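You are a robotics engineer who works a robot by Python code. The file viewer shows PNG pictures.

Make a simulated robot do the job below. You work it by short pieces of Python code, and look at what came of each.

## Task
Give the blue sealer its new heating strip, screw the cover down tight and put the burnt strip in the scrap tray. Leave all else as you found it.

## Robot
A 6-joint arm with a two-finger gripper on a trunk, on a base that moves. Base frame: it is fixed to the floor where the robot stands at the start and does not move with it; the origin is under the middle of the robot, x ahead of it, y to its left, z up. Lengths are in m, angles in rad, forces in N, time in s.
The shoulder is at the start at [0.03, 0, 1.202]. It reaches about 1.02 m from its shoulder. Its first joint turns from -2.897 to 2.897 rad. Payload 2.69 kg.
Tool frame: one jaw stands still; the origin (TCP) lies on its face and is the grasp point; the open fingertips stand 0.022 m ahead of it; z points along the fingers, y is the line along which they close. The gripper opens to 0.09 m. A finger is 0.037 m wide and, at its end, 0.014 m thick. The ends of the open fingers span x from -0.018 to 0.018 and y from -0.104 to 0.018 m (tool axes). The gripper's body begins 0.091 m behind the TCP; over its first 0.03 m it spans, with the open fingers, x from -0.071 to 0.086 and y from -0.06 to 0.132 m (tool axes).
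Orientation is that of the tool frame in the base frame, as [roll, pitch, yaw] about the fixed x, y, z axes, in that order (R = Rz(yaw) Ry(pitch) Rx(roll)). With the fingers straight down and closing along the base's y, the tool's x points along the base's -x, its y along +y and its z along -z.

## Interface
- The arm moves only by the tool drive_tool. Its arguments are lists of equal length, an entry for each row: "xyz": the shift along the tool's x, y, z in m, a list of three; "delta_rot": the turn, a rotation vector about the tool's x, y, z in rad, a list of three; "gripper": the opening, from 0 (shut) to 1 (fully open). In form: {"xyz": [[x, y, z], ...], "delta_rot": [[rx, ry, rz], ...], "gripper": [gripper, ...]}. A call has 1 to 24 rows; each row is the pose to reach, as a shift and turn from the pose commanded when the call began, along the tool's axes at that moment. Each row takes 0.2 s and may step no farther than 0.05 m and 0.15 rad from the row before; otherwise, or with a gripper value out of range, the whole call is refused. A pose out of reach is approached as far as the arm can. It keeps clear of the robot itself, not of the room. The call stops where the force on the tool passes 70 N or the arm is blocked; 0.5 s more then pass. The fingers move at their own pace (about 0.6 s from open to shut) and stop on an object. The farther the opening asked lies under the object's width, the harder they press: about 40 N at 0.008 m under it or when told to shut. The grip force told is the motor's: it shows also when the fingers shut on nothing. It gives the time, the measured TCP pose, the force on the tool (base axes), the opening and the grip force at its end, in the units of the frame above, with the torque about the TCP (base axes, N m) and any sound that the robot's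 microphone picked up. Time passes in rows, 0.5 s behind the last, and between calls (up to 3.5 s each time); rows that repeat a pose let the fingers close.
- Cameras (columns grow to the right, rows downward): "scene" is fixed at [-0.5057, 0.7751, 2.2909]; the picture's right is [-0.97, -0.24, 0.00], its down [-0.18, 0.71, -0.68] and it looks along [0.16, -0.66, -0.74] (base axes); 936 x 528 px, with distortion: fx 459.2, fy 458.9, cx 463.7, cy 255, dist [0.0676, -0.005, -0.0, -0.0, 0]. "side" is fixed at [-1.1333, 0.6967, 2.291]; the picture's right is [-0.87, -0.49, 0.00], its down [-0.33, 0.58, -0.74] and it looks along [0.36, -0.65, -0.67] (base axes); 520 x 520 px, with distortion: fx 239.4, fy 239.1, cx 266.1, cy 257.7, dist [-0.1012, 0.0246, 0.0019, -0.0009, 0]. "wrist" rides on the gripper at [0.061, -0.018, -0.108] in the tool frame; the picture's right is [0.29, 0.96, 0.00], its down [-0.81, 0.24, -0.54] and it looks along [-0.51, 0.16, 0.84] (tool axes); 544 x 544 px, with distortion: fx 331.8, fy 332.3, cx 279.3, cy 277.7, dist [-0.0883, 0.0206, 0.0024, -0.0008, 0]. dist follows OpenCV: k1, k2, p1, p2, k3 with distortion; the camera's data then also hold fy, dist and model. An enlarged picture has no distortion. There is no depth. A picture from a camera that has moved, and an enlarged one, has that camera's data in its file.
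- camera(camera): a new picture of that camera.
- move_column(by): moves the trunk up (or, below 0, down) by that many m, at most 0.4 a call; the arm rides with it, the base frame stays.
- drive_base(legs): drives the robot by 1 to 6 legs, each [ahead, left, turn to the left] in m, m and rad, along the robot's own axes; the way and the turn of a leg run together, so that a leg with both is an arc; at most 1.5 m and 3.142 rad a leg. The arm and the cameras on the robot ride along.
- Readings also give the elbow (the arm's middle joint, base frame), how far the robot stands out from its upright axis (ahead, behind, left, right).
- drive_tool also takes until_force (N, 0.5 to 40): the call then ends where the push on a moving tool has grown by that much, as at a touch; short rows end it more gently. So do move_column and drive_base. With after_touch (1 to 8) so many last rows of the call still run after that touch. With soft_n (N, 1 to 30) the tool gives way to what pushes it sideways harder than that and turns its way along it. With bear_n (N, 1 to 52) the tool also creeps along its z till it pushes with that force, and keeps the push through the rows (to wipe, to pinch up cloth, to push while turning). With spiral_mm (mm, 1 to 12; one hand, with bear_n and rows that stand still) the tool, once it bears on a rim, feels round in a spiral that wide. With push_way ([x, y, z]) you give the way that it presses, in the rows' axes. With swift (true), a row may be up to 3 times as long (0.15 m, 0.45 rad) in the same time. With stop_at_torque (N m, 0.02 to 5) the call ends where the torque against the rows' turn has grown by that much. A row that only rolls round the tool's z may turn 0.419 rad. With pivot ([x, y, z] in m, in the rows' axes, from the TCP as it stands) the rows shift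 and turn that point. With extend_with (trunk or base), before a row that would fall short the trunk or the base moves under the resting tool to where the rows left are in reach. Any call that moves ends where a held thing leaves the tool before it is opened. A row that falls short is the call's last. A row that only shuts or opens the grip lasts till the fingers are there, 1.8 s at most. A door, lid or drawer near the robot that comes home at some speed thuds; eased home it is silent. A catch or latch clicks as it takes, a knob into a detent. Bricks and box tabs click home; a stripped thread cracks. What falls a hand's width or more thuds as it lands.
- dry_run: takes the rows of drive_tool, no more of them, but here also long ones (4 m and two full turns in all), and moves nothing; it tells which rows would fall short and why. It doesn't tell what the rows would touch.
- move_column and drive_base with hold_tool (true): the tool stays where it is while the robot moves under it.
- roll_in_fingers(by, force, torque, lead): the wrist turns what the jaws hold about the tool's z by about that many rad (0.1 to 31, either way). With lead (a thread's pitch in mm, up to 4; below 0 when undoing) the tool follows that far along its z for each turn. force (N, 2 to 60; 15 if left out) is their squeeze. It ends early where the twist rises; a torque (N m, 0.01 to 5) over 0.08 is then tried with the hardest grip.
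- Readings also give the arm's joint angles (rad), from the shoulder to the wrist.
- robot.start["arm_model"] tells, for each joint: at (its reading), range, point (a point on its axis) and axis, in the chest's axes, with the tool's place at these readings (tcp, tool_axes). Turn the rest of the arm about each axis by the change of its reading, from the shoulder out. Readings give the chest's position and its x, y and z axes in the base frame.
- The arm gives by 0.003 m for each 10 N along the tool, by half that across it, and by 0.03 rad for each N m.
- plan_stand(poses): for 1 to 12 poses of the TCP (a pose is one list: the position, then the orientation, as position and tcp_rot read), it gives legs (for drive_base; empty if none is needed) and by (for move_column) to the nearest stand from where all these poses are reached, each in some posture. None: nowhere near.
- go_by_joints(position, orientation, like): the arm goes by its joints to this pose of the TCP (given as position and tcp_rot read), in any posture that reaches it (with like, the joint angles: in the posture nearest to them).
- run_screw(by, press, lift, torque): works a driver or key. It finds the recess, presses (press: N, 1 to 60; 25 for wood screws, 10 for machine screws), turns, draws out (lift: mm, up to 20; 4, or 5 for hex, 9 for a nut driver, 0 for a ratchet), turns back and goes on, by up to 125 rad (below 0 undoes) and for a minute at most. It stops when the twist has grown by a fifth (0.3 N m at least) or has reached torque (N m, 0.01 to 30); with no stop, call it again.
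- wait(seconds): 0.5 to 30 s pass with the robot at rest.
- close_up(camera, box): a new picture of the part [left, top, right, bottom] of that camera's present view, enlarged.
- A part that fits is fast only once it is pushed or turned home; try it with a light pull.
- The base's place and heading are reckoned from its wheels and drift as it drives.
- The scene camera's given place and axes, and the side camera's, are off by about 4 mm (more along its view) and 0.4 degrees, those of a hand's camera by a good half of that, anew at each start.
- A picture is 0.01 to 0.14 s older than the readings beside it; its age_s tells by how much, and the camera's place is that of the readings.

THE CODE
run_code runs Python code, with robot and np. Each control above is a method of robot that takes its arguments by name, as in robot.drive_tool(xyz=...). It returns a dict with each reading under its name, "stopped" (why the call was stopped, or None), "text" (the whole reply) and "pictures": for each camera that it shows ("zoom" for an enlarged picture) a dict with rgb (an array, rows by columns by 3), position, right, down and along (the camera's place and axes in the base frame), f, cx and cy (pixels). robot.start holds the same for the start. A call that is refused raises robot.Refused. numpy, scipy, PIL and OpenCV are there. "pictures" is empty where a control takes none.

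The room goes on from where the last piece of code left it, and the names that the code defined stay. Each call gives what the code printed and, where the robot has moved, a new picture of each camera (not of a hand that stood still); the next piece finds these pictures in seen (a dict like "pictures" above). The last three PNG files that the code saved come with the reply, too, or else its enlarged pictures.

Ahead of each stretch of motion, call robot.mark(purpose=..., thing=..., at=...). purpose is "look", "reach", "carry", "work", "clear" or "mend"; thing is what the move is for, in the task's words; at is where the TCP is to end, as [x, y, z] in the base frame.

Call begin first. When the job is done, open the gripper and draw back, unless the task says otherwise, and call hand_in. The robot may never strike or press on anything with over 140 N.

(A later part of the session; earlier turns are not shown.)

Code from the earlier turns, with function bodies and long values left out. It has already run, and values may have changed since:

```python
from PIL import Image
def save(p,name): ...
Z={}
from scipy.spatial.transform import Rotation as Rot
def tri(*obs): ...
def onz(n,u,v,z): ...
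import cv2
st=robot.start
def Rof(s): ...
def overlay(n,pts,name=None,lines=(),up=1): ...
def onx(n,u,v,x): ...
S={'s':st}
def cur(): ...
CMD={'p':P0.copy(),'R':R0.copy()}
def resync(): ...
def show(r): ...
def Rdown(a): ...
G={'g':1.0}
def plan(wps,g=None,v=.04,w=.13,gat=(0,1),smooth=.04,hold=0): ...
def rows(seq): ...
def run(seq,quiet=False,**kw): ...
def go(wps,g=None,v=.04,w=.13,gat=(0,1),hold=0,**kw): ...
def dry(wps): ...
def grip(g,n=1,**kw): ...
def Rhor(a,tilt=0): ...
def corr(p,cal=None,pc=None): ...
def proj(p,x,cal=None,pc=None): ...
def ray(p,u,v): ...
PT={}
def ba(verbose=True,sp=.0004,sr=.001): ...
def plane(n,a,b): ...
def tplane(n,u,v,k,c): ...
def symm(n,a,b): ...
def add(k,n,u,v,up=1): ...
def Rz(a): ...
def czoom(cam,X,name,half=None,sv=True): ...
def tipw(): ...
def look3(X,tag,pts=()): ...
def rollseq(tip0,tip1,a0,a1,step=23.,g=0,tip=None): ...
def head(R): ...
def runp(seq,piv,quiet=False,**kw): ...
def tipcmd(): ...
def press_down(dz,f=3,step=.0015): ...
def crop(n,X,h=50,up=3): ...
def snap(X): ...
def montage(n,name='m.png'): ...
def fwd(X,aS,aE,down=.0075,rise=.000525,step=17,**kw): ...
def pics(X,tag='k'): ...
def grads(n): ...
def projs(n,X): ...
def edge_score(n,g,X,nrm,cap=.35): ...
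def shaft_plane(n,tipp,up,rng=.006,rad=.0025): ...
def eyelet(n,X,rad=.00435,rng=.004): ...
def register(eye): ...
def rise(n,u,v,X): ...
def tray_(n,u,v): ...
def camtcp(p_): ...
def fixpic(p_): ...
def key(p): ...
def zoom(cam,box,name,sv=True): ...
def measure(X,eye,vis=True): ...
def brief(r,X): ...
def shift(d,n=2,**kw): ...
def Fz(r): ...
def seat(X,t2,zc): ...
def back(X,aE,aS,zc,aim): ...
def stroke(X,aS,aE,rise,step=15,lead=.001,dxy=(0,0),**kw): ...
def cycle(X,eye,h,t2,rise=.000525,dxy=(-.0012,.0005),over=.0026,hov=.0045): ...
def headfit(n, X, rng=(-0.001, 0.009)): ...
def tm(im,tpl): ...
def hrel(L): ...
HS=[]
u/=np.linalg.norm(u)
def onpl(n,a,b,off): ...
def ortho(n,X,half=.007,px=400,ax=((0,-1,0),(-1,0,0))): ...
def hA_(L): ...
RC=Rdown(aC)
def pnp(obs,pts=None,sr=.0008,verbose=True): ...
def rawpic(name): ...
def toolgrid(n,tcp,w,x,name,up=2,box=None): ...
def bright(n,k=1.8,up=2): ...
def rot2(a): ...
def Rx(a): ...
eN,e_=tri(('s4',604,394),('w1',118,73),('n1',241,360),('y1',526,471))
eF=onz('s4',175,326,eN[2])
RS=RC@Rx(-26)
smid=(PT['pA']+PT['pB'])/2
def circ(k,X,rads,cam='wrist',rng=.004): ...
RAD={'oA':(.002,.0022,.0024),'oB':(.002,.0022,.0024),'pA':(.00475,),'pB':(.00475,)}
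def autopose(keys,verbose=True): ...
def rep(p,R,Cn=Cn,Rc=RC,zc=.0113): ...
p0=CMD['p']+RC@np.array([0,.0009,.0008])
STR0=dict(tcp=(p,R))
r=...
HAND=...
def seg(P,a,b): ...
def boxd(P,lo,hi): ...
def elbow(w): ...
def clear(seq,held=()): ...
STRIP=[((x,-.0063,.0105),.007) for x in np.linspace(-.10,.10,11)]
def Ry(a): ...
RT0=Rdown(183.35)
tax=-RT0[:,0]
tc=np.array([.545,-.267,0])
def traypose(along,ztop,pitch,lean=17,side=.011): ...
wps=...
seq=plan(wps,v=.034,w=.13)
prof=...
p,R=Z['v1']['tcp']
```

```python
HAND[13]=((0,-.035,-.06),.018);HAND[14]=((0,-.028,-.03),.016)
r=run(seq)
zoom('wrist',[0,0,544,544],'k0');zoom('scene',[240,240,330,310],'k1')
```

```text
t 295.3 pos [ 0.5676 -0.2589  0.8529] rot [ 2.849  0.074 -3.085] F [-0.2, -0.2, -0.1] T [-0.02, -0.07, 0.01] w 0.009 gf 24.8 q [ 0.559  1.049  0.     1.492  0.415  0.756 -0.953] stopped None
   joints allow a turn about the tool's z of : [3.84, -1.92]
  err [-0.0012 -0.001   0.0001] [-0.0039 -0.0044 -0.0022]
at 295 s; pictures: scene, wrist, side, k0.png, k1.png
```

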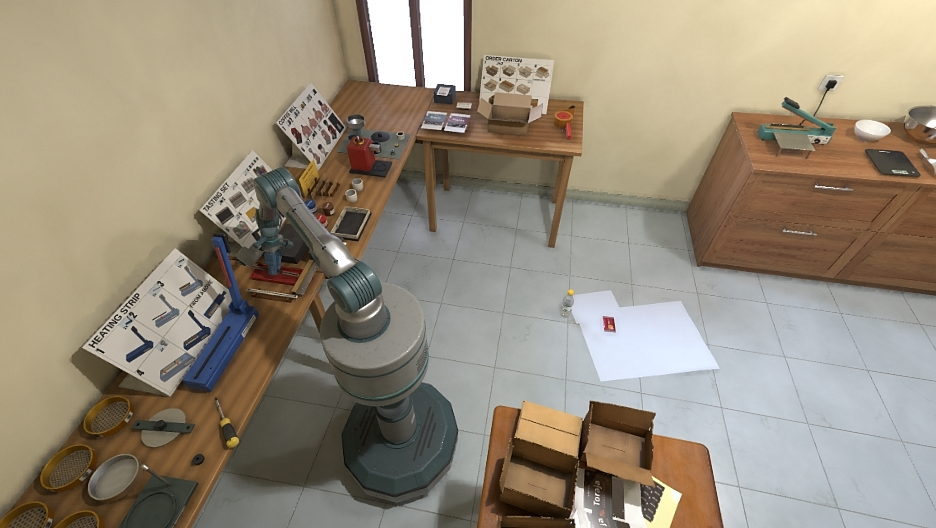

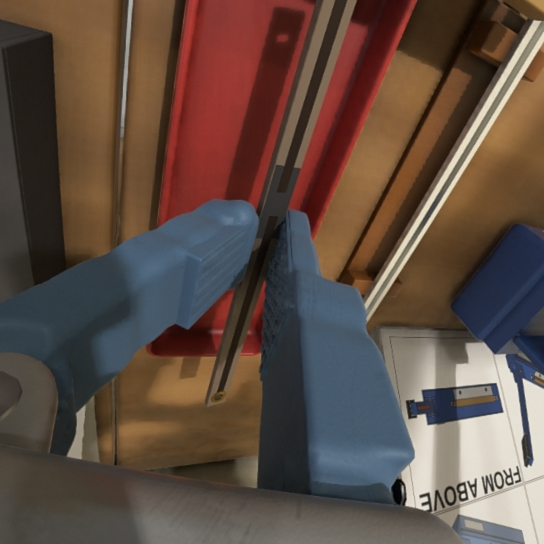

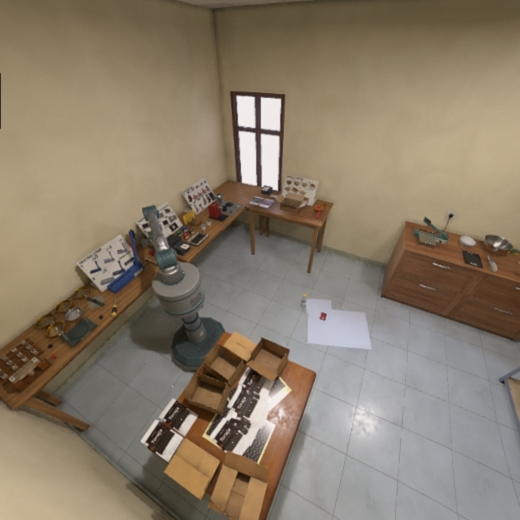

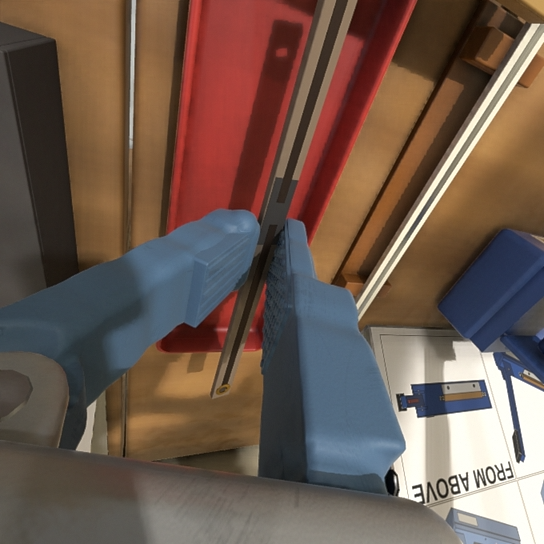

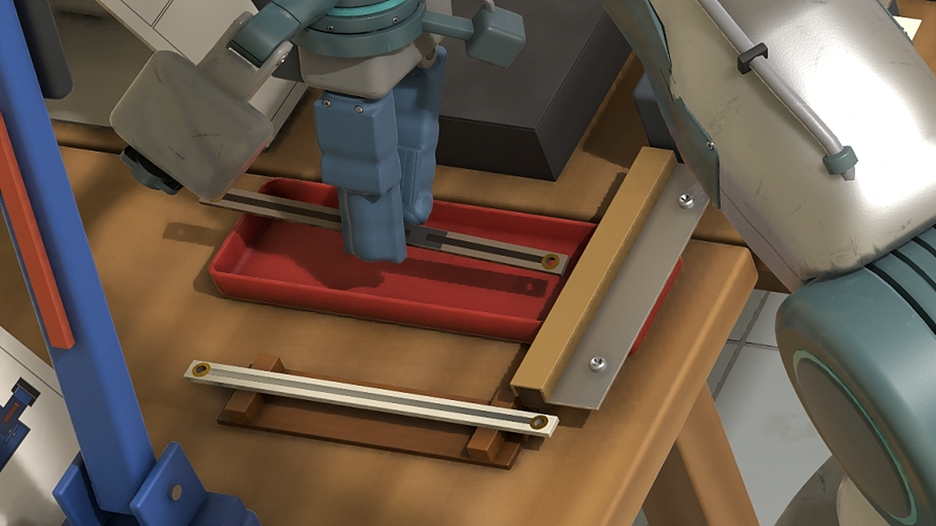

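```python
p,R=Z['k0']['tcp'];pS0,RS0=STR0['tcp']
eAt=RS0.T@(PT['pA']-pS0);eBt=RS0.T@(PT['pB']-pS0);print(eAt,eBt)
wA,wB=p+R@eAt,p+R@eBt;print(wA,wB,proj('k1',wA),proj('k0',wB))
def trayc(x): return (np.array([(x-tc)@tax,(x-tc)@RT0[:,1],x[2]])*1000).round(1)
print('eyes',trayc(wA),trayc(wB),trayc(onz('k1',550,262,wA[2])))
print('far rim outer',[trayc(onz('k0',*q,.8205)) for q in [(165,352),(255,351),(190,0),(168,228),(416,0),(308,250)]],'inner',[trayc(onz('k0',*q,.8205)) for q in [(409,0),(305,245)]],[trayc(onz('k1',*q,.8205)) for q in [(215,268),(268,184),(225,274),(540,320)]])
print('hump back',[trayc(onz('k1',*q,.8335)) for q in [(510,385),(643,146)]])
```

```text
[ 0.0972 -0.0045  0.0099] [-0.0987 -0.0045  0.0096]
[ 0.4713 -0.2654  0.8357] [ 0.6663 -0.2543  0.8502] [552.3548 261.0344] [222.3382 389.2607]
eyes [-73.5   5.9 835.7] [121.8   5.6 850.2] [-72.5   6.9 835.7]
far rim outer [array([122.1, -28.5, 820.5]), array([123. ,  33.8, 820.5]), array([-53. , -35.7, 820.5]), array([ 29.2, -34.8, 820.5]), array([-78.6,  40.2, 820.5]), array([ 31.5,  40.8, 820.5])] inner [array([-77.7,  37.5, 820.5]), array([ 28.5,  37.6, 820.5])] [array([118.8,  34.2, 820.5]), array([120.1, -29.4, 820.5]), array([111.2,  37.2, 820.5]), array([-75.6,  35.8, 820.5])]
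hump back [array([-87.2,  90.4, 833.5]), array([-86. , -85.9, 833.5])]
at 295 s; pictures: none, as the robot has not moved
```

```python
r=go([traypose(.0255,.8235,4,side=.013),traypose(.009,.822,4,side=.013),traypose(.008,.819,2,side=.013)],v=.006,w=.02,until_force=5)
if not r['stopped']:
    r=press_down(.007,2.5)
zoom('wrist',[0,0,544,544],'k0');zoom('scene',[240,240,330,310],'k1')
```

```text
t 297.5 pos [ 0.5526 -0.2581  0.8287] rot [ 2.852  0.043 -3.086] F [-0.7, -0.1, 0.0] T [0.01, 0.0, 0.0] w 0.009 gf 25.0 q [ 0.562  1.079  0.     1.508  0.396  0.728 -0.946] stopped None
   joints allow a turn about the tool's z of : [3.84, -1.92]
  err [ 0.0006 -0.0012 -0.0011] [-0.0066 -0.0085 -0.0032]
t 299.1 pos [ 0.5529 -0.2571  0.827 ] rot [ 2.852  0.043 -3.086] F [0.4, 0.5, -0.2] T [-0.02, 0.0, -0.01] w 0.009 gf 24.7 q [ 0.562  1.086  0.     1.508  0.398  0.723 -0.949] stopped stopped in row 5: the force on the tool changed by as much as was asked; the commanded pose now lies on the row's line, as far along as the tool got
   joints allow a turn about the tool's z of : [3.84, -1.92]
   stopped in row 5 : the force on the tool changed by as much as was asked; the commanded pose now lies on the row's line, as far along as the tool got
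at 299 s; pictures: scene, wrist, side, k0.png, k1.png
```

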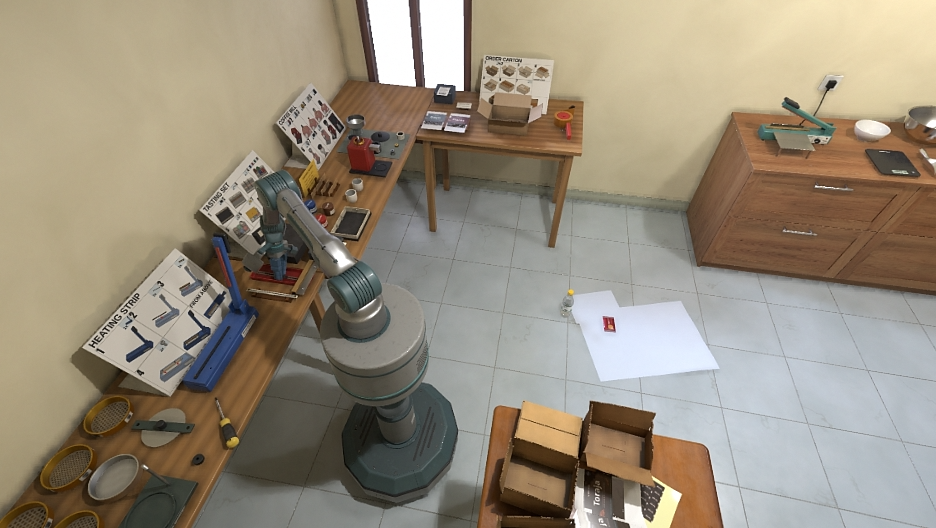

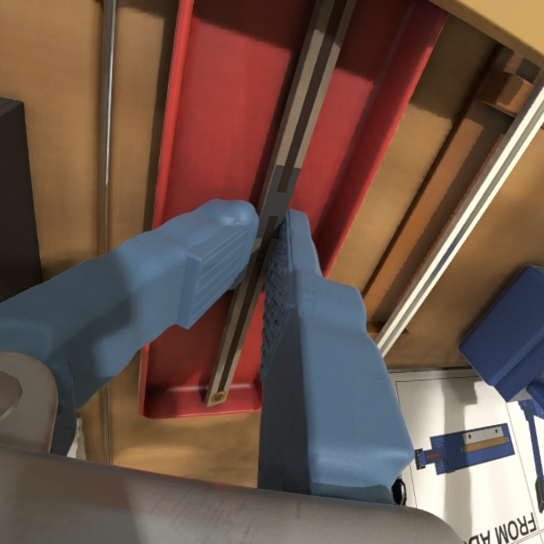

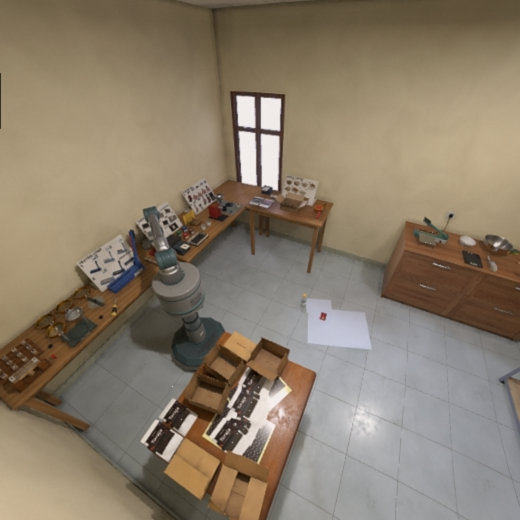

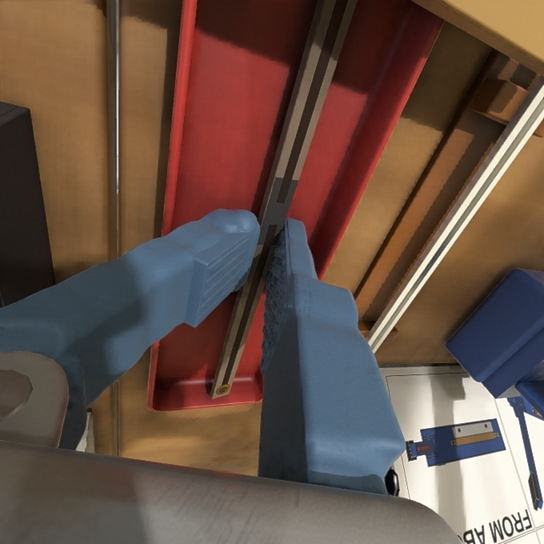

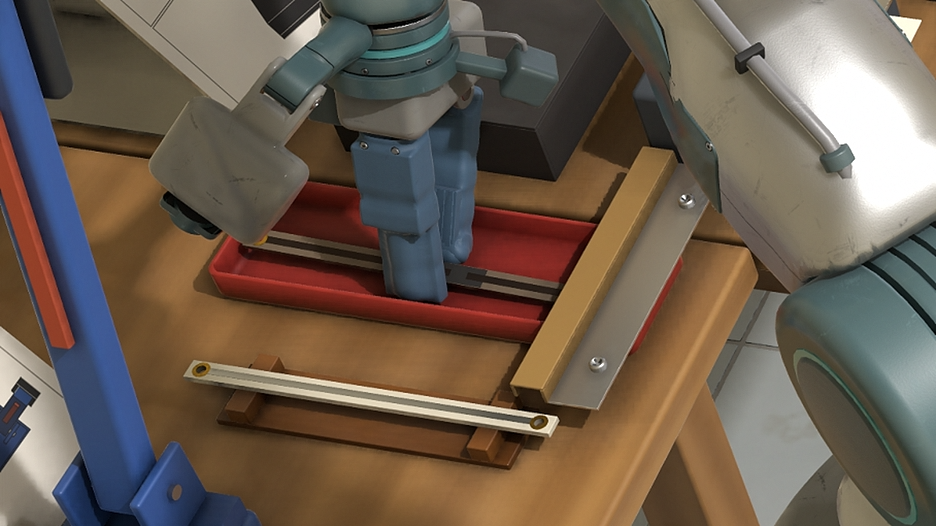

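```python
robot.mark(purpose='clear',thing='burnt strip',at=[.55,-.255,.86])
p0=CMD['p'].copy();Rl_=RT0@Ry(-.3)@Rx(-17)
r=run([(p0,Rl_,.055),(p0,Rl_,.12),(p0,Rl_,.18),(p0+[0,0,.002],Rl_,.18),(p0+[0,0,.008],Rl_,.18),(p0+[0,0,.018],Rl_,.18),(p0+[0,.002,.028],Rl_,.18)])
zoom('wrist',[0,0,544,544],'k0',sv=False);zoom('scene',[240,240,330,310],'k1')
un=(eF-eN)/np.linalg.norm(eF-eN);RN0=Rdown(np.degrees(np.arctan2(-un[1],-un[0])));nmid=(eN+eF)/2
for off in (0,-.015,-.03):
  for lean in (26,29):
    R=RN0@Rx(-lean);p=nmid+off*un+.006*RN0[:,1]-R@np.array([0,0,.0113]);print(off,lean,end=' ');clear([(p,R,0),(p+[0,0,.02],R,0)])
```

```text
t 300.8 pos [ 0.5515 -0.2539  0.8541] rot [ 2.848  0.01  -3.086] F [0.8, -0.6, 0.2] T [-0.02, -0.01, -0.01] w 0.016 gf 0.1 q [ 0.553  1.038  0.     1.513  0.351  0.784 -0.885] stopped None
   joints allow a turn about the tool's z of : [3.84, -2.094]
  err [-0.0005  0.001  -0.002 ] [-0.0028 -0.0049 -0.0029]
0 26 {'lever': (-0.014, 1, 16), 'hinge': (0.051, 0, 5), 'sealer': (0.085, 0, 15), 'grey': (0.094, 0, 11), 'black': (0.061, 0, 11), 'cover': (0.06, 0, 14), 'card': (0.138, 0, 1), 'card2': (0.942, 0, 10)}
0 29 {'lever': (-0.007, 1, 16), 'hinge': (0.057, 0, 5), 'sealer': (0.088, 0, 15), 'grey': (0.09, 0, 11), 'black': (0.055, 0, 11), 'cover': (0.06, 0, 14), 'card': (0.139, 0, 1), 'card2': (0.942, 0, 10)}
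-0.015 26 {'lever': (-0.006, 1, 16), 'hinge': (0.052, 0, 5), 'sealer': (0.086, 0, 15), 'grey': (0.087, 0, 11), 'black': (0.06, 0, 11), 'cover': (0.046, 0, 14), 'card': (0.15, 0, 1), 'card2': (0.942, 0, 10)}
-0.015 29 {'lever': (0.001, 1, 16), 'hinge': (0.058, 0, 5), 'sealer': (0.089, 0, 15), 'grey': (0.082, 0, 11), 'black': (0.054, 0, 11), 'cover': (0.045, 0, 14), 'card': (0.152, 0, 1), 'card2': (0.942, 0, 10)}
-0.03 26 {'lever': (0.001, 1, 1), 'hinge': (0.054, 0, 5), 'sealer': (0.087, 0, 15), 'grey': (0.081, 0, 11), 'black': (0.06, 0, 11), 'cover': (0.031, 0, 14), 'card': (0.163, 0, 1), 'card2': (0.942, 0, 10)}
-0.03 29 {'lever': (0.009, 1, 1), 'hinge': (0.06, 0, 5), 'sealer': (0.09, 0, 15), 'grey': (0.076, 0, 11), 'black': (0.055, 0, 11), 'cover': (0.03, 0, 14), 'card': (0.165, 0, 1), 'card2': (0.942, 0, 10)}
at 301 s; pictures: scene, wrist, side, k1.png
```

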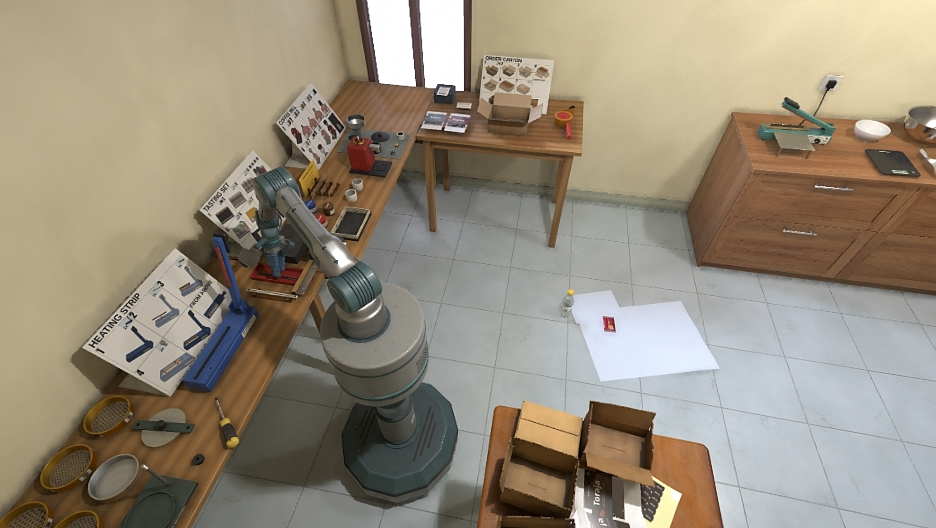

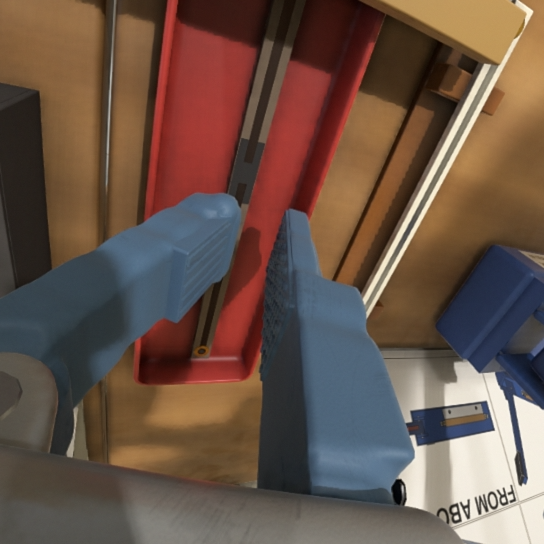

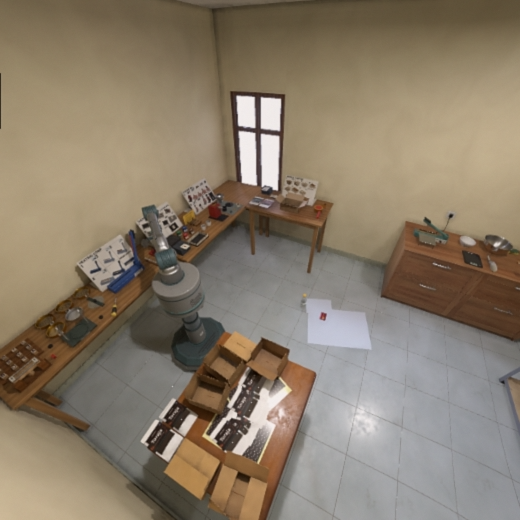

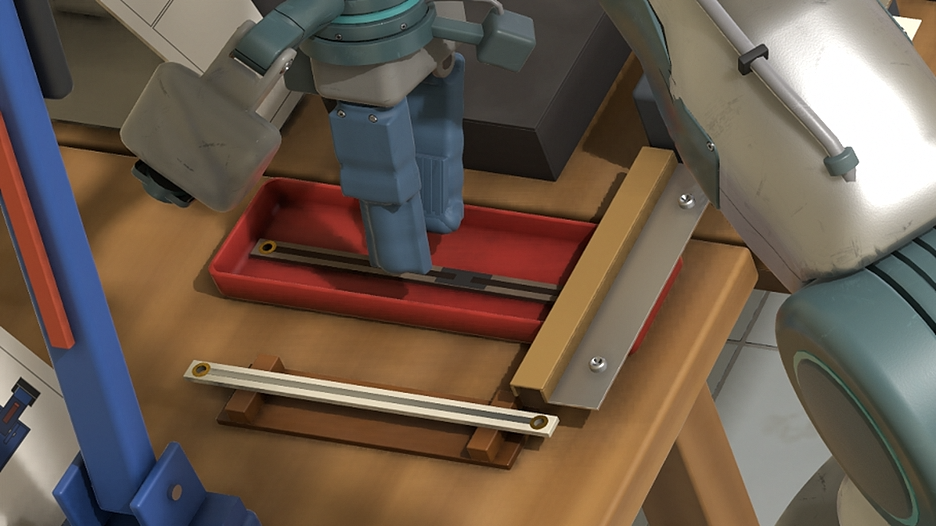

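```python
def line2(pl,zs):
    for z in zs:
        A=np.array([[n[0],n[1]] for n,c in pl]);b=np.array([c-n[2]*z for n,c in pl]);s=np.linalg.lstsq(A,b,rcond=None)[0];print(z,s,A@s-b)
for off in (-.011,-.014): print(off,[onpl('k1',*q,off) for q in [(32,0),(90,222),(153,452)]],[onpl('y2',*q,off) for q in [(66,140),(104,328)]])
print('w1 left',[onpl('w1',*q,.0125) for q in [(216,380),(254,543)]],'right',[onpl('w1',*q,-.0125) for q in [(284,412),(313,543)]])
p,R=Z['k0']['tcp'];overlay('k1',[p+R@q for q in HS]);czoom('side',p+R@HS[0],'k5')
for off in (-.03,-.037):
    R=RN0@Rx(-27);p=nmid+off*un+.006*RN0[:,1]-R@np.array([0,0,.0113]);print(off,p,np.array([p+R@q for q in HS]))
```

```text
-0.011 [array([ 0.5682, -0.1242,  1.1542]), array([ 0.5661, -0.0919,  1.0346]), array([ 0.564 , -0.057 ,  0.8979])] [array([ 0.5659, -0.0884,  1.0496]), array([ 0.5638, -0.0544,  0.9053])]
-0.014 [array([ 0.565 , -0.1216,  1.1576]), array([ 0.563 , -0.0893,  1.0383]), array([ 0.5608, -0.0545,  0.902 ])] [array([ 0.5628, -0.087 ,  1.0518]), array([ 0.5607, -0.053 ,  0.9078])]
w1 left [array([ 0.5869, -0.0467,  0.8726]), array([ 0.5879, -0.0629,  0.95  ])] right [array([ 0.5612, -0.0362,  0.8999]), array([ 0.5622, -0.0531,  0.9581])]
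-0.03 [ 0.5014 -0.166   0.8311] [[ 0.5385 -0.136   1.0298]
 [ 0.5695 -0.1113  0.9916]
 [ 0.4963 -0.1084  1.0233]
 [ 0.5133 -0.1624  1.0267]
 [ 0.5106 -0.0915  0.9674]
 [ 0.5286 -0.091   0.9662]
 [ 0.4841 -0.1571  1.0164]]
-0.037 [ 0.4944 -0.1664  0.8311] [[ 0.5315 -0.1364  1.0298]
 [ 0.5625 -0.1117  0.9916]
 [ 0.4893 -0.1088  1.0233]
 [ 0.5063 -0.1628  1.0267]
 [ 0.5036 -0.0919  0.9674]
 [ 0.5216 -0.0914  0.9662]
 [ 0.4771 -0.1575  1.0164]]
at 301 s; pictures: k1_o.png, k5.png
```

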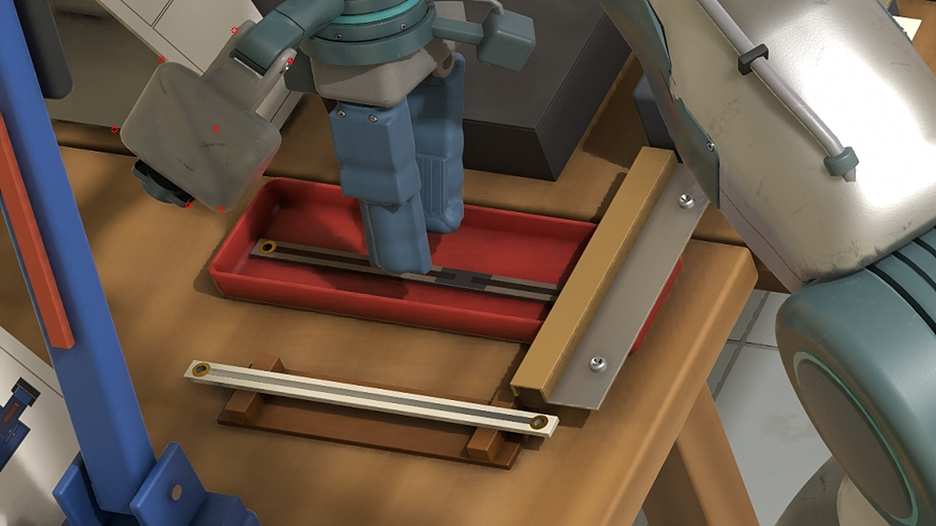

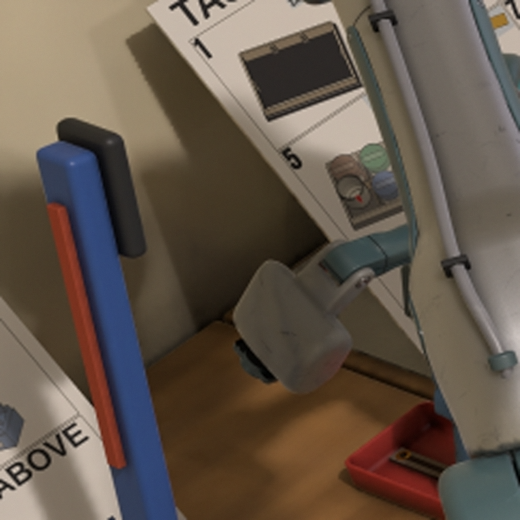

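```python
PT['eN']=eN;PT['eF']=eF;RAD['eN']=RAD['eF']=(.00475,)
RN=RN0@Rx(-26.3);CnN=nmid-.036*un+.006*RN0[:,1];pN=CnN-RN@np.array([0,0,.0115])
robot.mark(purpose='reach',thing='new heating strip',at=pN.tolist())
r=go([(pN+[.004,-.04,.028],RN),(pN+[0,-.004,.022],RN),(pN+[0,.0005,.012],RN)],g=.145,v=.018,w=.06)
p,R=autopose(['eN','eF']);d=rep(p,R,CnN,RN0,.0115)
zoom('wrist',[0,0,544,544],'k0');czoom('scene',nmid,'k1',half=22)
```

```text
t 302.8 pos [ 0.4937 -0.1675  0.8407] rot [ 2.687  0.007 -3.086] F [-0.2, 0.8, -1.0] T [0.05, 0.02, 0.01] w 0.0132 gf 0.0 q [ 0.525  0.995  0.     1.765  0.593  0.724 -1.1  ] stopped None
   joints allow a turn about the tool's z of : [4.014, -1.92]
  err [-0.0017 -0.0017 -0.0026] [-0.004  -0.0072 -0.0019]
   eN 0.85 0.00475
   eF 0.94 0.00475
pnp [ 0.2  0.5 -0.1 -0.1  1.1 -1.9] res [ 0.6  0.2 -1.1 -0.3]
to go (along, to fixed side, down) [-1.4  0.8  9.2] rot [-26.01  -0.39   0.22]
at 303 s; pictures: scene, wrist, side, k0.png, k1.png
```

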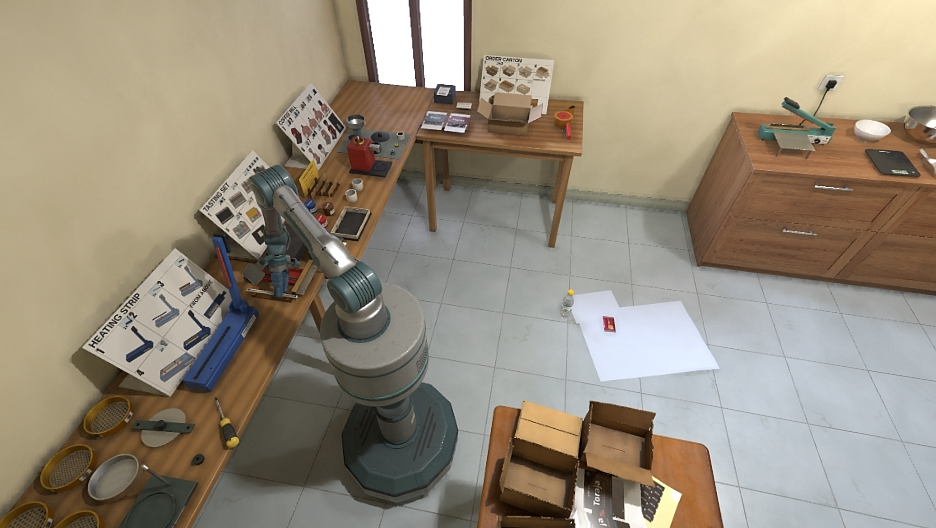

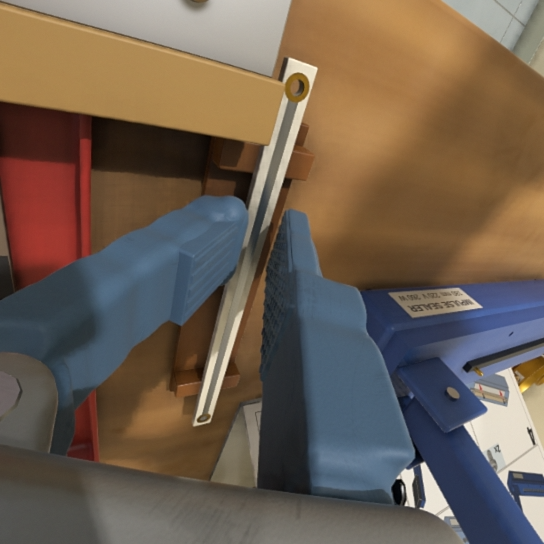

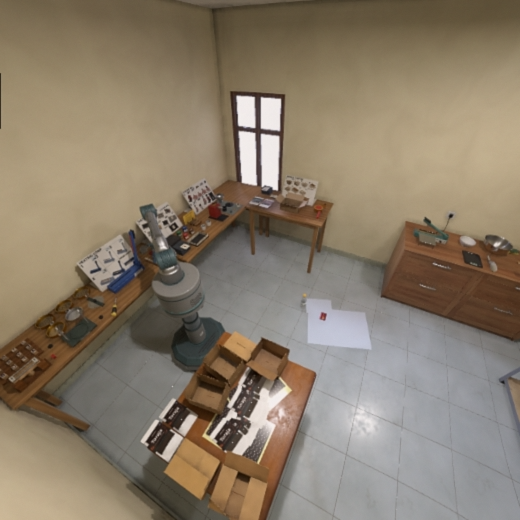

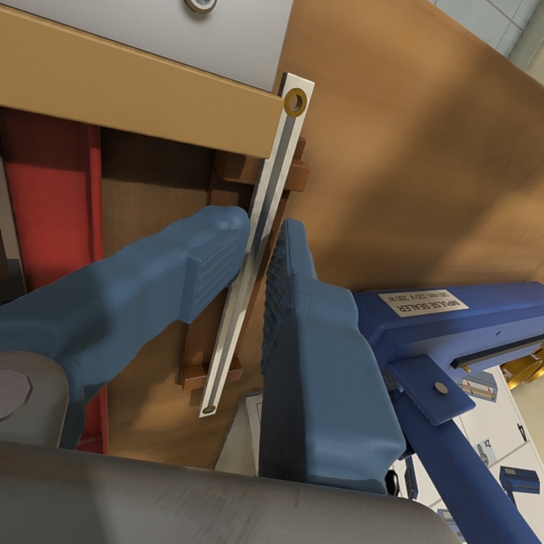

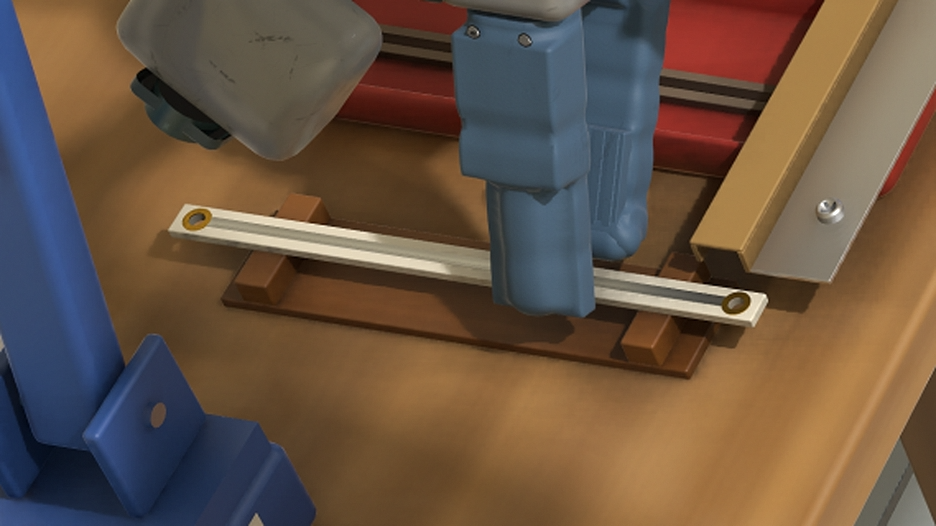

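```python
def guarded(dv,f=3,step=.0015,R=None,g=None):
    p0=CMD['p'].copy();R=CMD['R'] if R is None else R;m0=cur()[0];dv=np.array(dv);g=G['g'] if g is None else g
    n=max(2,int(np.ceil(abs(dv[2])/step)));seq=[(p0+np.r_[dv[:2]*min(1,(i+1)/2),dv[2]*(i+1)/n],R,g) for i in range(n)]
    r=robot.drive_tool(**rows(seq),until_force=f);S['s']=r;CMD['R']=R.copy();G['g']=g
    CMD['p']=seq[-1][0].copy()
    if r['stopped']: CMD['p'][2]=p0[2]+cur()[0][2]-m0[2]-.0003*max(r['ft_force'][2],0)
    print(r['clock'],r['position'],'F',r['ft_force'],'T',r['torque'],'w',r['gripper_width'],(r['stopped'] or '')[:40],{k:r[k] for k in r if k not in st and 'joints allow' not in k and 'stopped' not in k});return r
PT['eF']=eN+un*.196
r=guarded(RN0@np.array([-.001,d[1]+.0005,d[2]-.0003]),3,.002,R=RN0@Ry(.3)@Rz(-.2)@Rx(-26.3))
p,R=autopose(['eN','eF']);d=rep(p,R,CnN,RN0,.0115)
zoom('wrist',[170,130,330,290],'b1');czoom('scene',nmid,'k1',half=22)
```

```text
304.2 [0.4974, -0.1654, 0.8311] F [-0.5, -0.1, 0.3] T [-0.01, 0.01, -0.01] w 0.0132  {}
   eN 0.88 0.00475
   eF 0.93 0.00475
pnp [-1.  -0.5 -0.1 -0.   0.2 -0.3] res [ 0.1  0.  -0.1 -0. ]
to go (along, to fixed side, down) [ 0.8 -0.6  0.5] rot [-26.02   0.04  -0.34]
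at 304 s; pictures: scene, wrist, side, b1.png, k1.png
```

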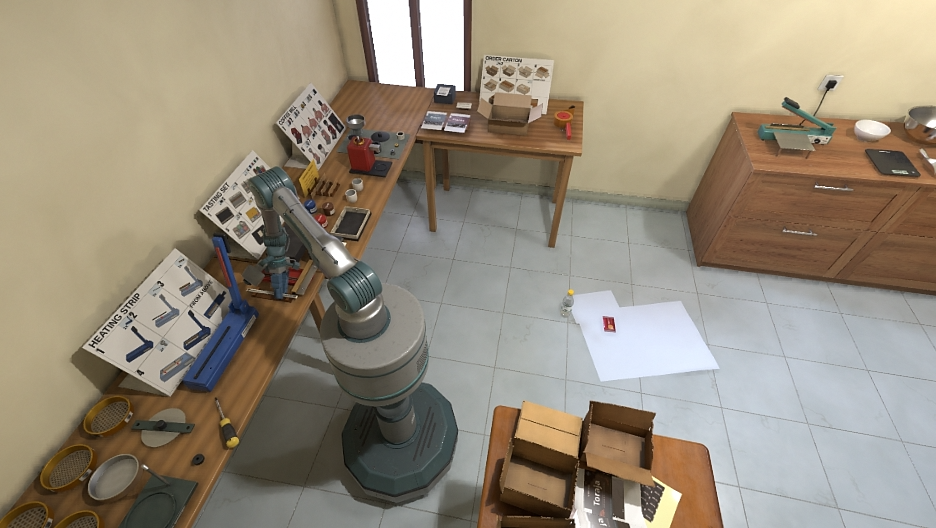

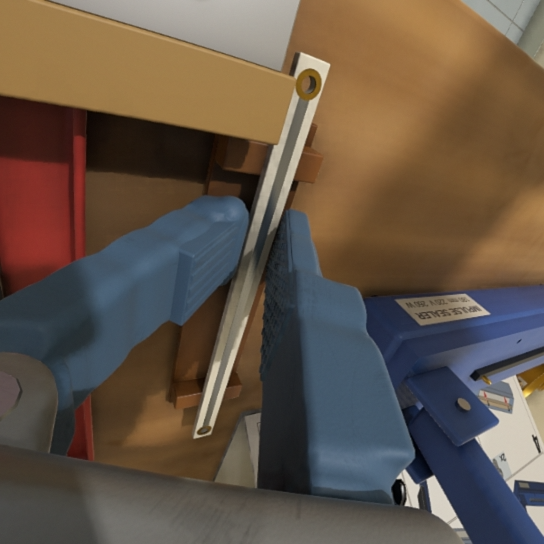

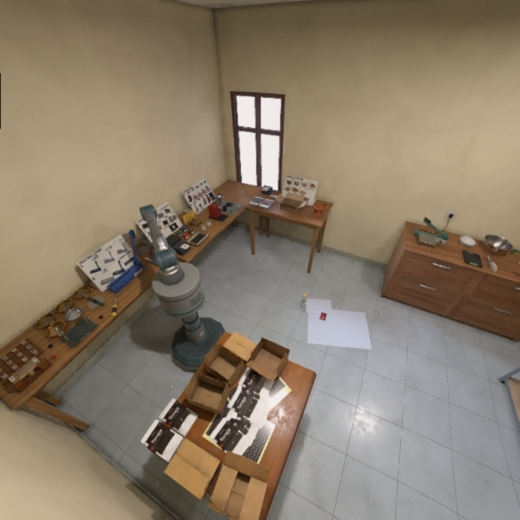

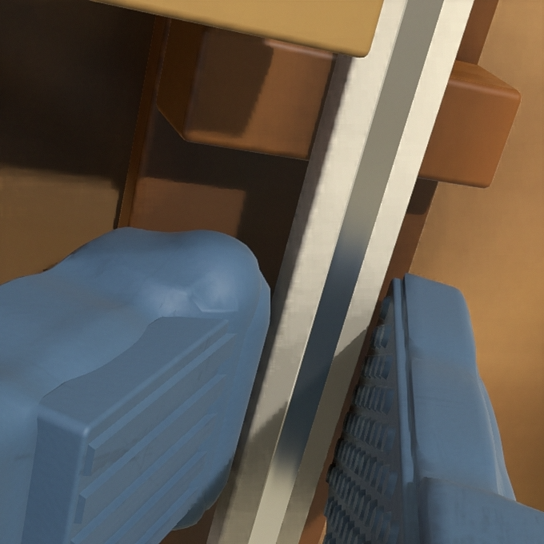

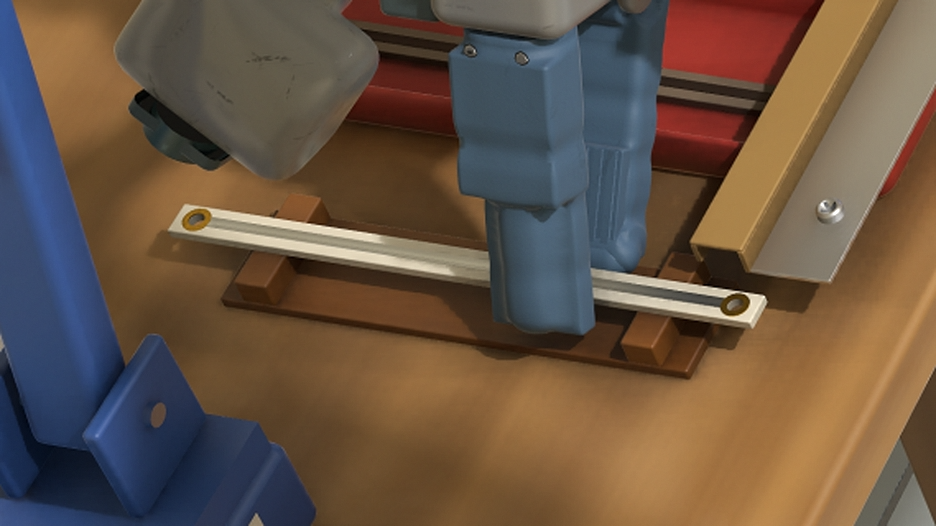

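```python
p0=CMD['p']+RN0@np.array([0,-.0009,.0003]);R_=CMD['R'].copy()
r=run([(p0,R_,G['g']),(p0,R_,.055),(p0,R_,.055)])
zoom('wrist',[170,130,330,290],'b1')
if r['grip_force']>8 and r['gripper_width']>.008:
    robot.mark(purpose='carry',thing='new heating strip',at=[.565,.106,.88])
    r=run([(p0+[-x,0,z],R_,.055) for x,z in ((0,.002),(0,.006),(.001,.012),(.004,.018),(.008,.022))])
zoom('wrist',[170,130,330,290],'b1b');czoom('scene',nmid,'k1',half=22)
```

```text
t 305.1 pos [ 0.4969 -0.1656  0.8306] rot [ 2.686 -0.004 -3.078] F [-0.2, -0.4, 0.0] T [0.01, 0.03, -0.03] w 0.0095 gf 22.0 q [ 0.518  1.019  0.     1.744  0.583  0.728 -1.089] stopped None
   mean force : [0.4, -0.2, 0.06]
   joints allow a turn about the tool's z of : [4.014, -1.92]
  err [ 0.0005 -0.0002 -0.0035] [-0.0034 -0.0014  0.0026]
t 306.5 pos [ 0.4882 -0.1666  0.8548] rot [ 2.689 -0.002 -3.079] F [0.1, -0.2, 0.5] T [0.02, 0.01, 0.03] w 0.0095 gf 22.2 q [ 0.527  0.962  0.     1.791  0.572  0.738 -1.084] stopped None
   joints allow a turn about the tool's z of : [4.014, -1.92]
  err [-0.0002 -0.0012 -0.0013] [-0.0062 -0.0036  0.0016]
at 307 s; pictures: scene, wrist, side, b1.png, b1b.png, k1.png
```

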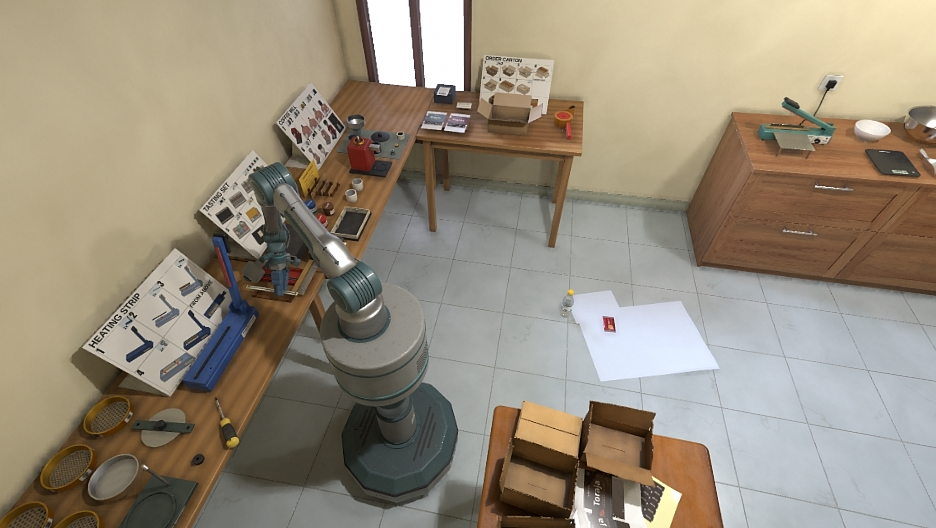

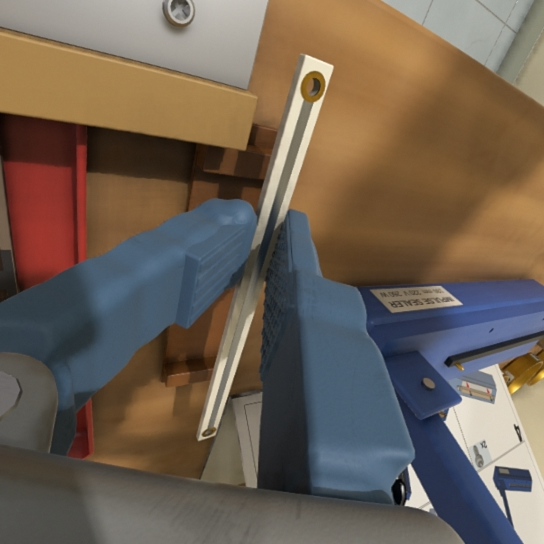

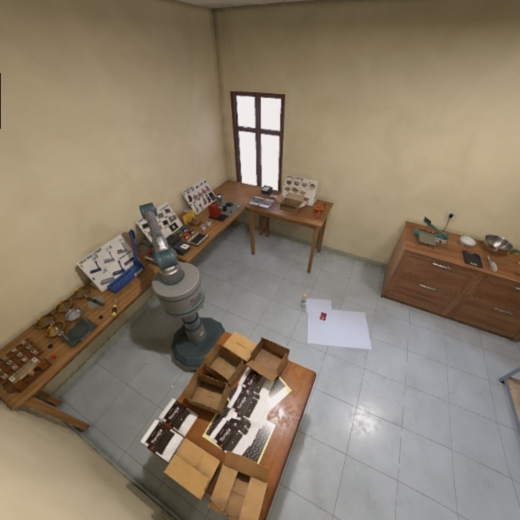

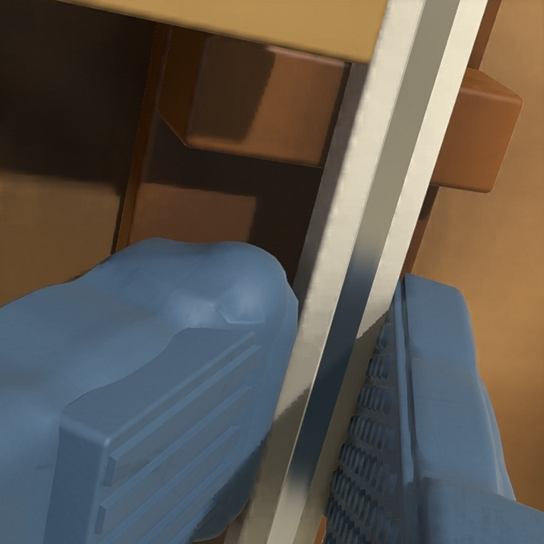

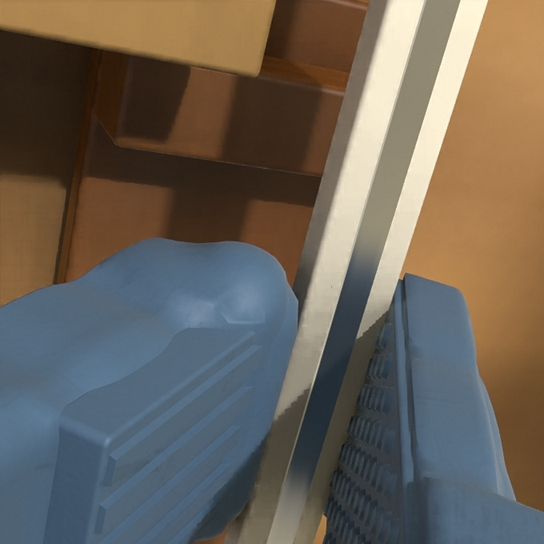

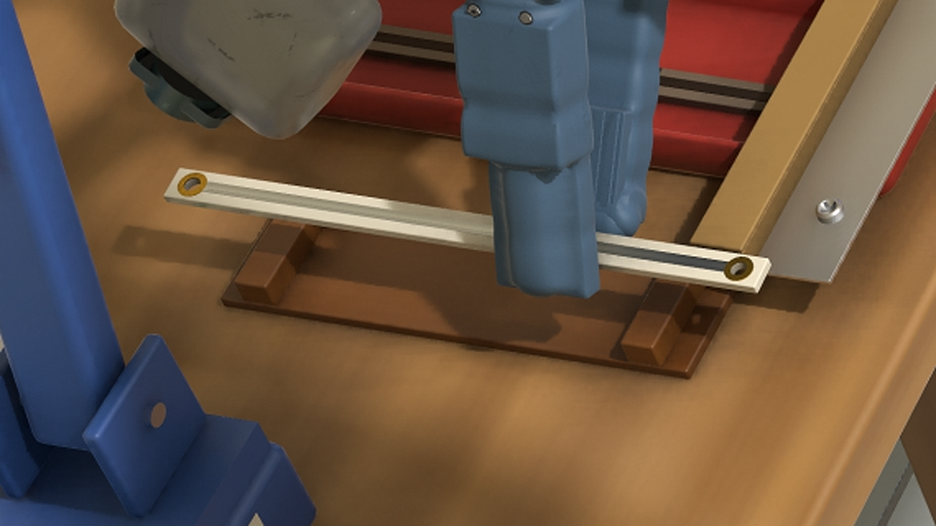

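```python
def heldeyes(guess,cams=('wrist','scene'),verbose=True):
    out=[]
    for k,q in guess.items():
        p,R=cur();X=p+R@q;ob=[]
        for c in cams:
            n='z'+k+c[:2];czoom(c,X,n,sv=False);d,s=eyelet(n,X,.00475,.004);ob.append((n,*proj(n,X+d)))
            if verbose:print('   ',k,c,round(s,2),end='')
        x,e_=tri(*ob);out.append((x,ob))
        if verbose:print(x,e_)
    return out
EY={'hN':np.array([.063,-.0052,.0093]),'hF':np.array([-.133,-.0052,.0093])}
o_=heldeyes(EY);p,R=Z['zhNwr']['tcp']
for k,(x,ob) in zip(list(EY),o_): EY[k]=R.T@(x-p)
print(EY,np.linalg.norm(EY['hN']-EY['hF']))
def strip_pose(dz,lean=26):
    a=(EY['hN']-EY['hF']);a/=np.linalg.norm(a);R=RC@Rx(-lean);R=Rot.align_vectors([-u],[R@a])[0].as_matrix()@R
    m=(PT['ptA']+PT['ptB'])/2;m[2]=.8689+dz;return m-R@(EY['hN']+EY['hF'])/2,R
pP,RP=strip_pose(.014);print(pP)
STRIP=[((x,-.0053,.0105),.007) for x in np.linspace(-.135,.065,11)]
wps=[((.44,-.17,.875),None),((.385,-.15,.895),Rdown(215)@Rx(-24)),((.378,-.07,.91),Rdown(250)@Rx(-22)),((.39,.04,.915),RC@Rx(-22)),((.47,.115,.918),RC@Rx(-24)),(pP+[-.01,.002,.018],RP),(pP+[0,0,.002],RP)]
seq=plan(wps,v=.032,w=.12);clear(seq[2:],STRIP);print(len(seq))
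```

```text
hN wrist 0.95    hN scene 0.99[ 0.4251 -0.17    0.8437] [0.0003, 0.0003]
    hF wrist 0.82    hF scene 0.99[ 0.6214 -0.1577  0.8443] [0.0004, 0.0004]
{'hN': array([ 0.0625, -0.0041,  0.0103]), 'hF': array([-0.1342, -0.0037,  0.0092])} 0.19674775694395463
[0.5656 0.1064 0.8936]
{'lever': (0.034, 9, 10), 'hinge': (0.033, 3, 17), 'sealer': (0.018, 20, 17), 'grey': (0.095, 0, 11), 'black': (0.108, 0, 11), 'cover': (0.026, 0, 25), 'card': (0.044, 20, 11), 'card2': (0.942, 0, 10)}
23
at 307 s; pictures: 719_zoom.png, 721_zoom.png, 723_zoom.png
```

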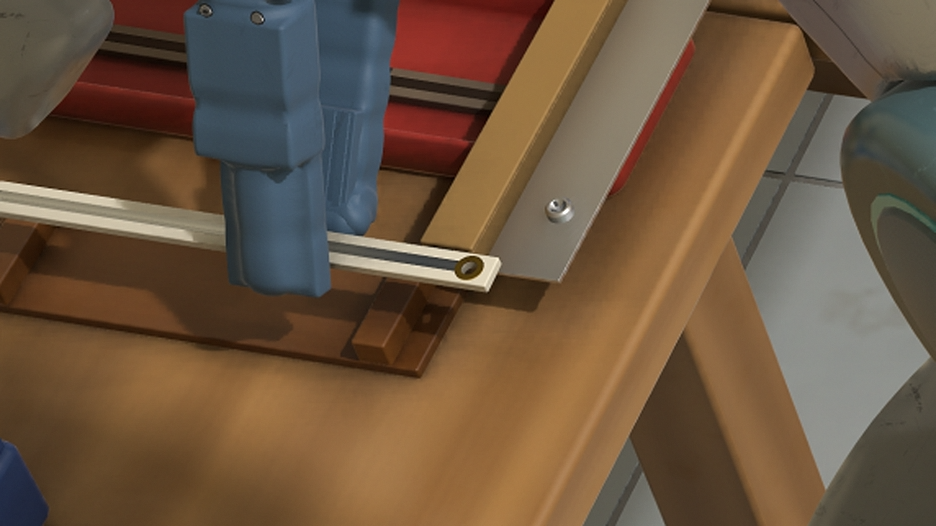

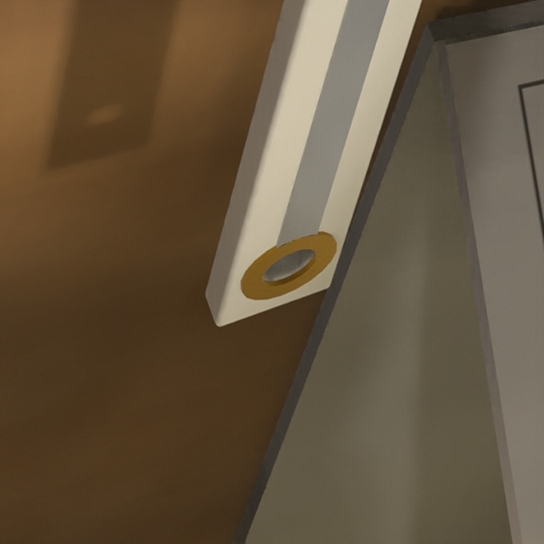

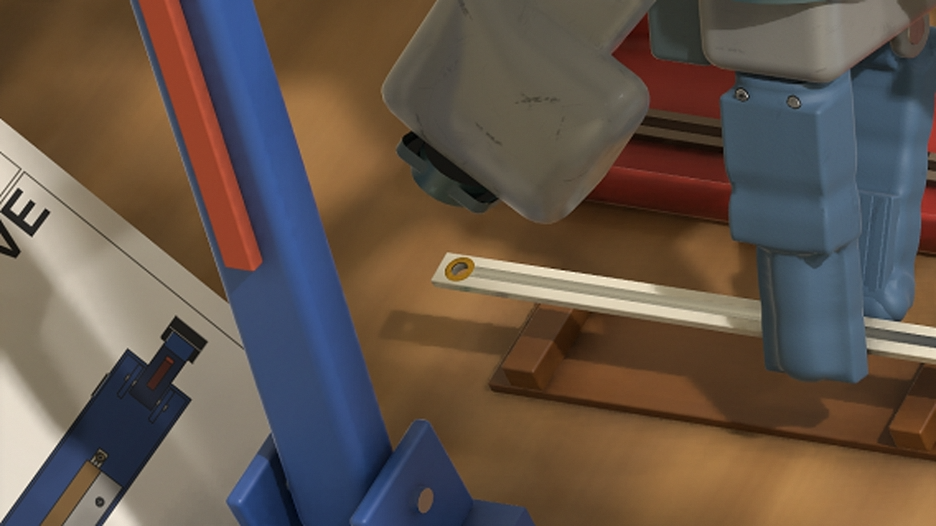

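```python
czoom('scene',PT['ptA'],'pinAs',sv=False);czoom('scene',PT['ptB'],'pinBs',sv=False);czoom('side',smid,'pinsd',sv=False)
r=run(seq)
p,R=autopose(['oA','oB'])
o_=heldeyes(EY)
for (x,_),k in zip(o_,('ptA','ptB')): print(k,(RC.T@(PT[k]-x)*1000).round(2))
def mk(n,X,h,up,pts=()):
    im=crop(n,X,h,up);c=proj(n,X)
    for q in pts:
        a=(proj(n,q)-c+h)*up;cv2.drawMarker(im,(int(round(a[0])),int(round(a[1]))),(255,0,0),cv2.MARKER_CROSS,10,1)
    return im
def pinview():
    ims=[]
    for k,h in (('ptA','hN'),('ptB','hF')):
        czoom('wrist',PT[k],'q1',sv=False);czoom('scene',PT[k],'q2',sv=False)
        ims.append(np.hstack([mk('q1',PT[k],180,1,[PT[k]]),mk('q2',PT[k],45,4,[PT[k]]),mk('pin'+k[2]+'s',PT[k],45,4,[PT[k]])]))
    Image.fromarray(np.vstack(ims)).save('m.png')
pinview()
```

```text
t 312.2 pos [0.5663 0.1049 0.8906] rot [ 2.691 -0.009 -1.511] F [0.4, 1.2, -0.6] T [0.03, 0.0, 0.0] w 0.0095 gf 21.7 q [-0.176  1.052  0.     1.384  0.047  1.148 -1.482] stopped None
   joints allow a turn about the tool's z of : [4.363, -1.396]
  err [ 0.0007 -0.0015 -0.005 ] [-0.0032 -0.0034 -0.0031]
   oA 0.83 0.0026
   oB 0.99 0.0026
pnp [-0.4  0.3 -0.1  0.4  0.   0.6] res [-0.4 -0.1  0.5  0.2]
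    hN wrist 0.86    hN scene 0.94[0.5693 0.0433 0.8818] [0.0003, 0.0003]
    hF wrist 0.83    hF scene 0.99[0.5575 0.2391 0.8811] [0.0003, 0.0003]
ptA [-0.95  0.51  9.75]
ptB [-0.92  0.92  9.01]
at 312 s; pictures: scene, wrist, side, m.png
```

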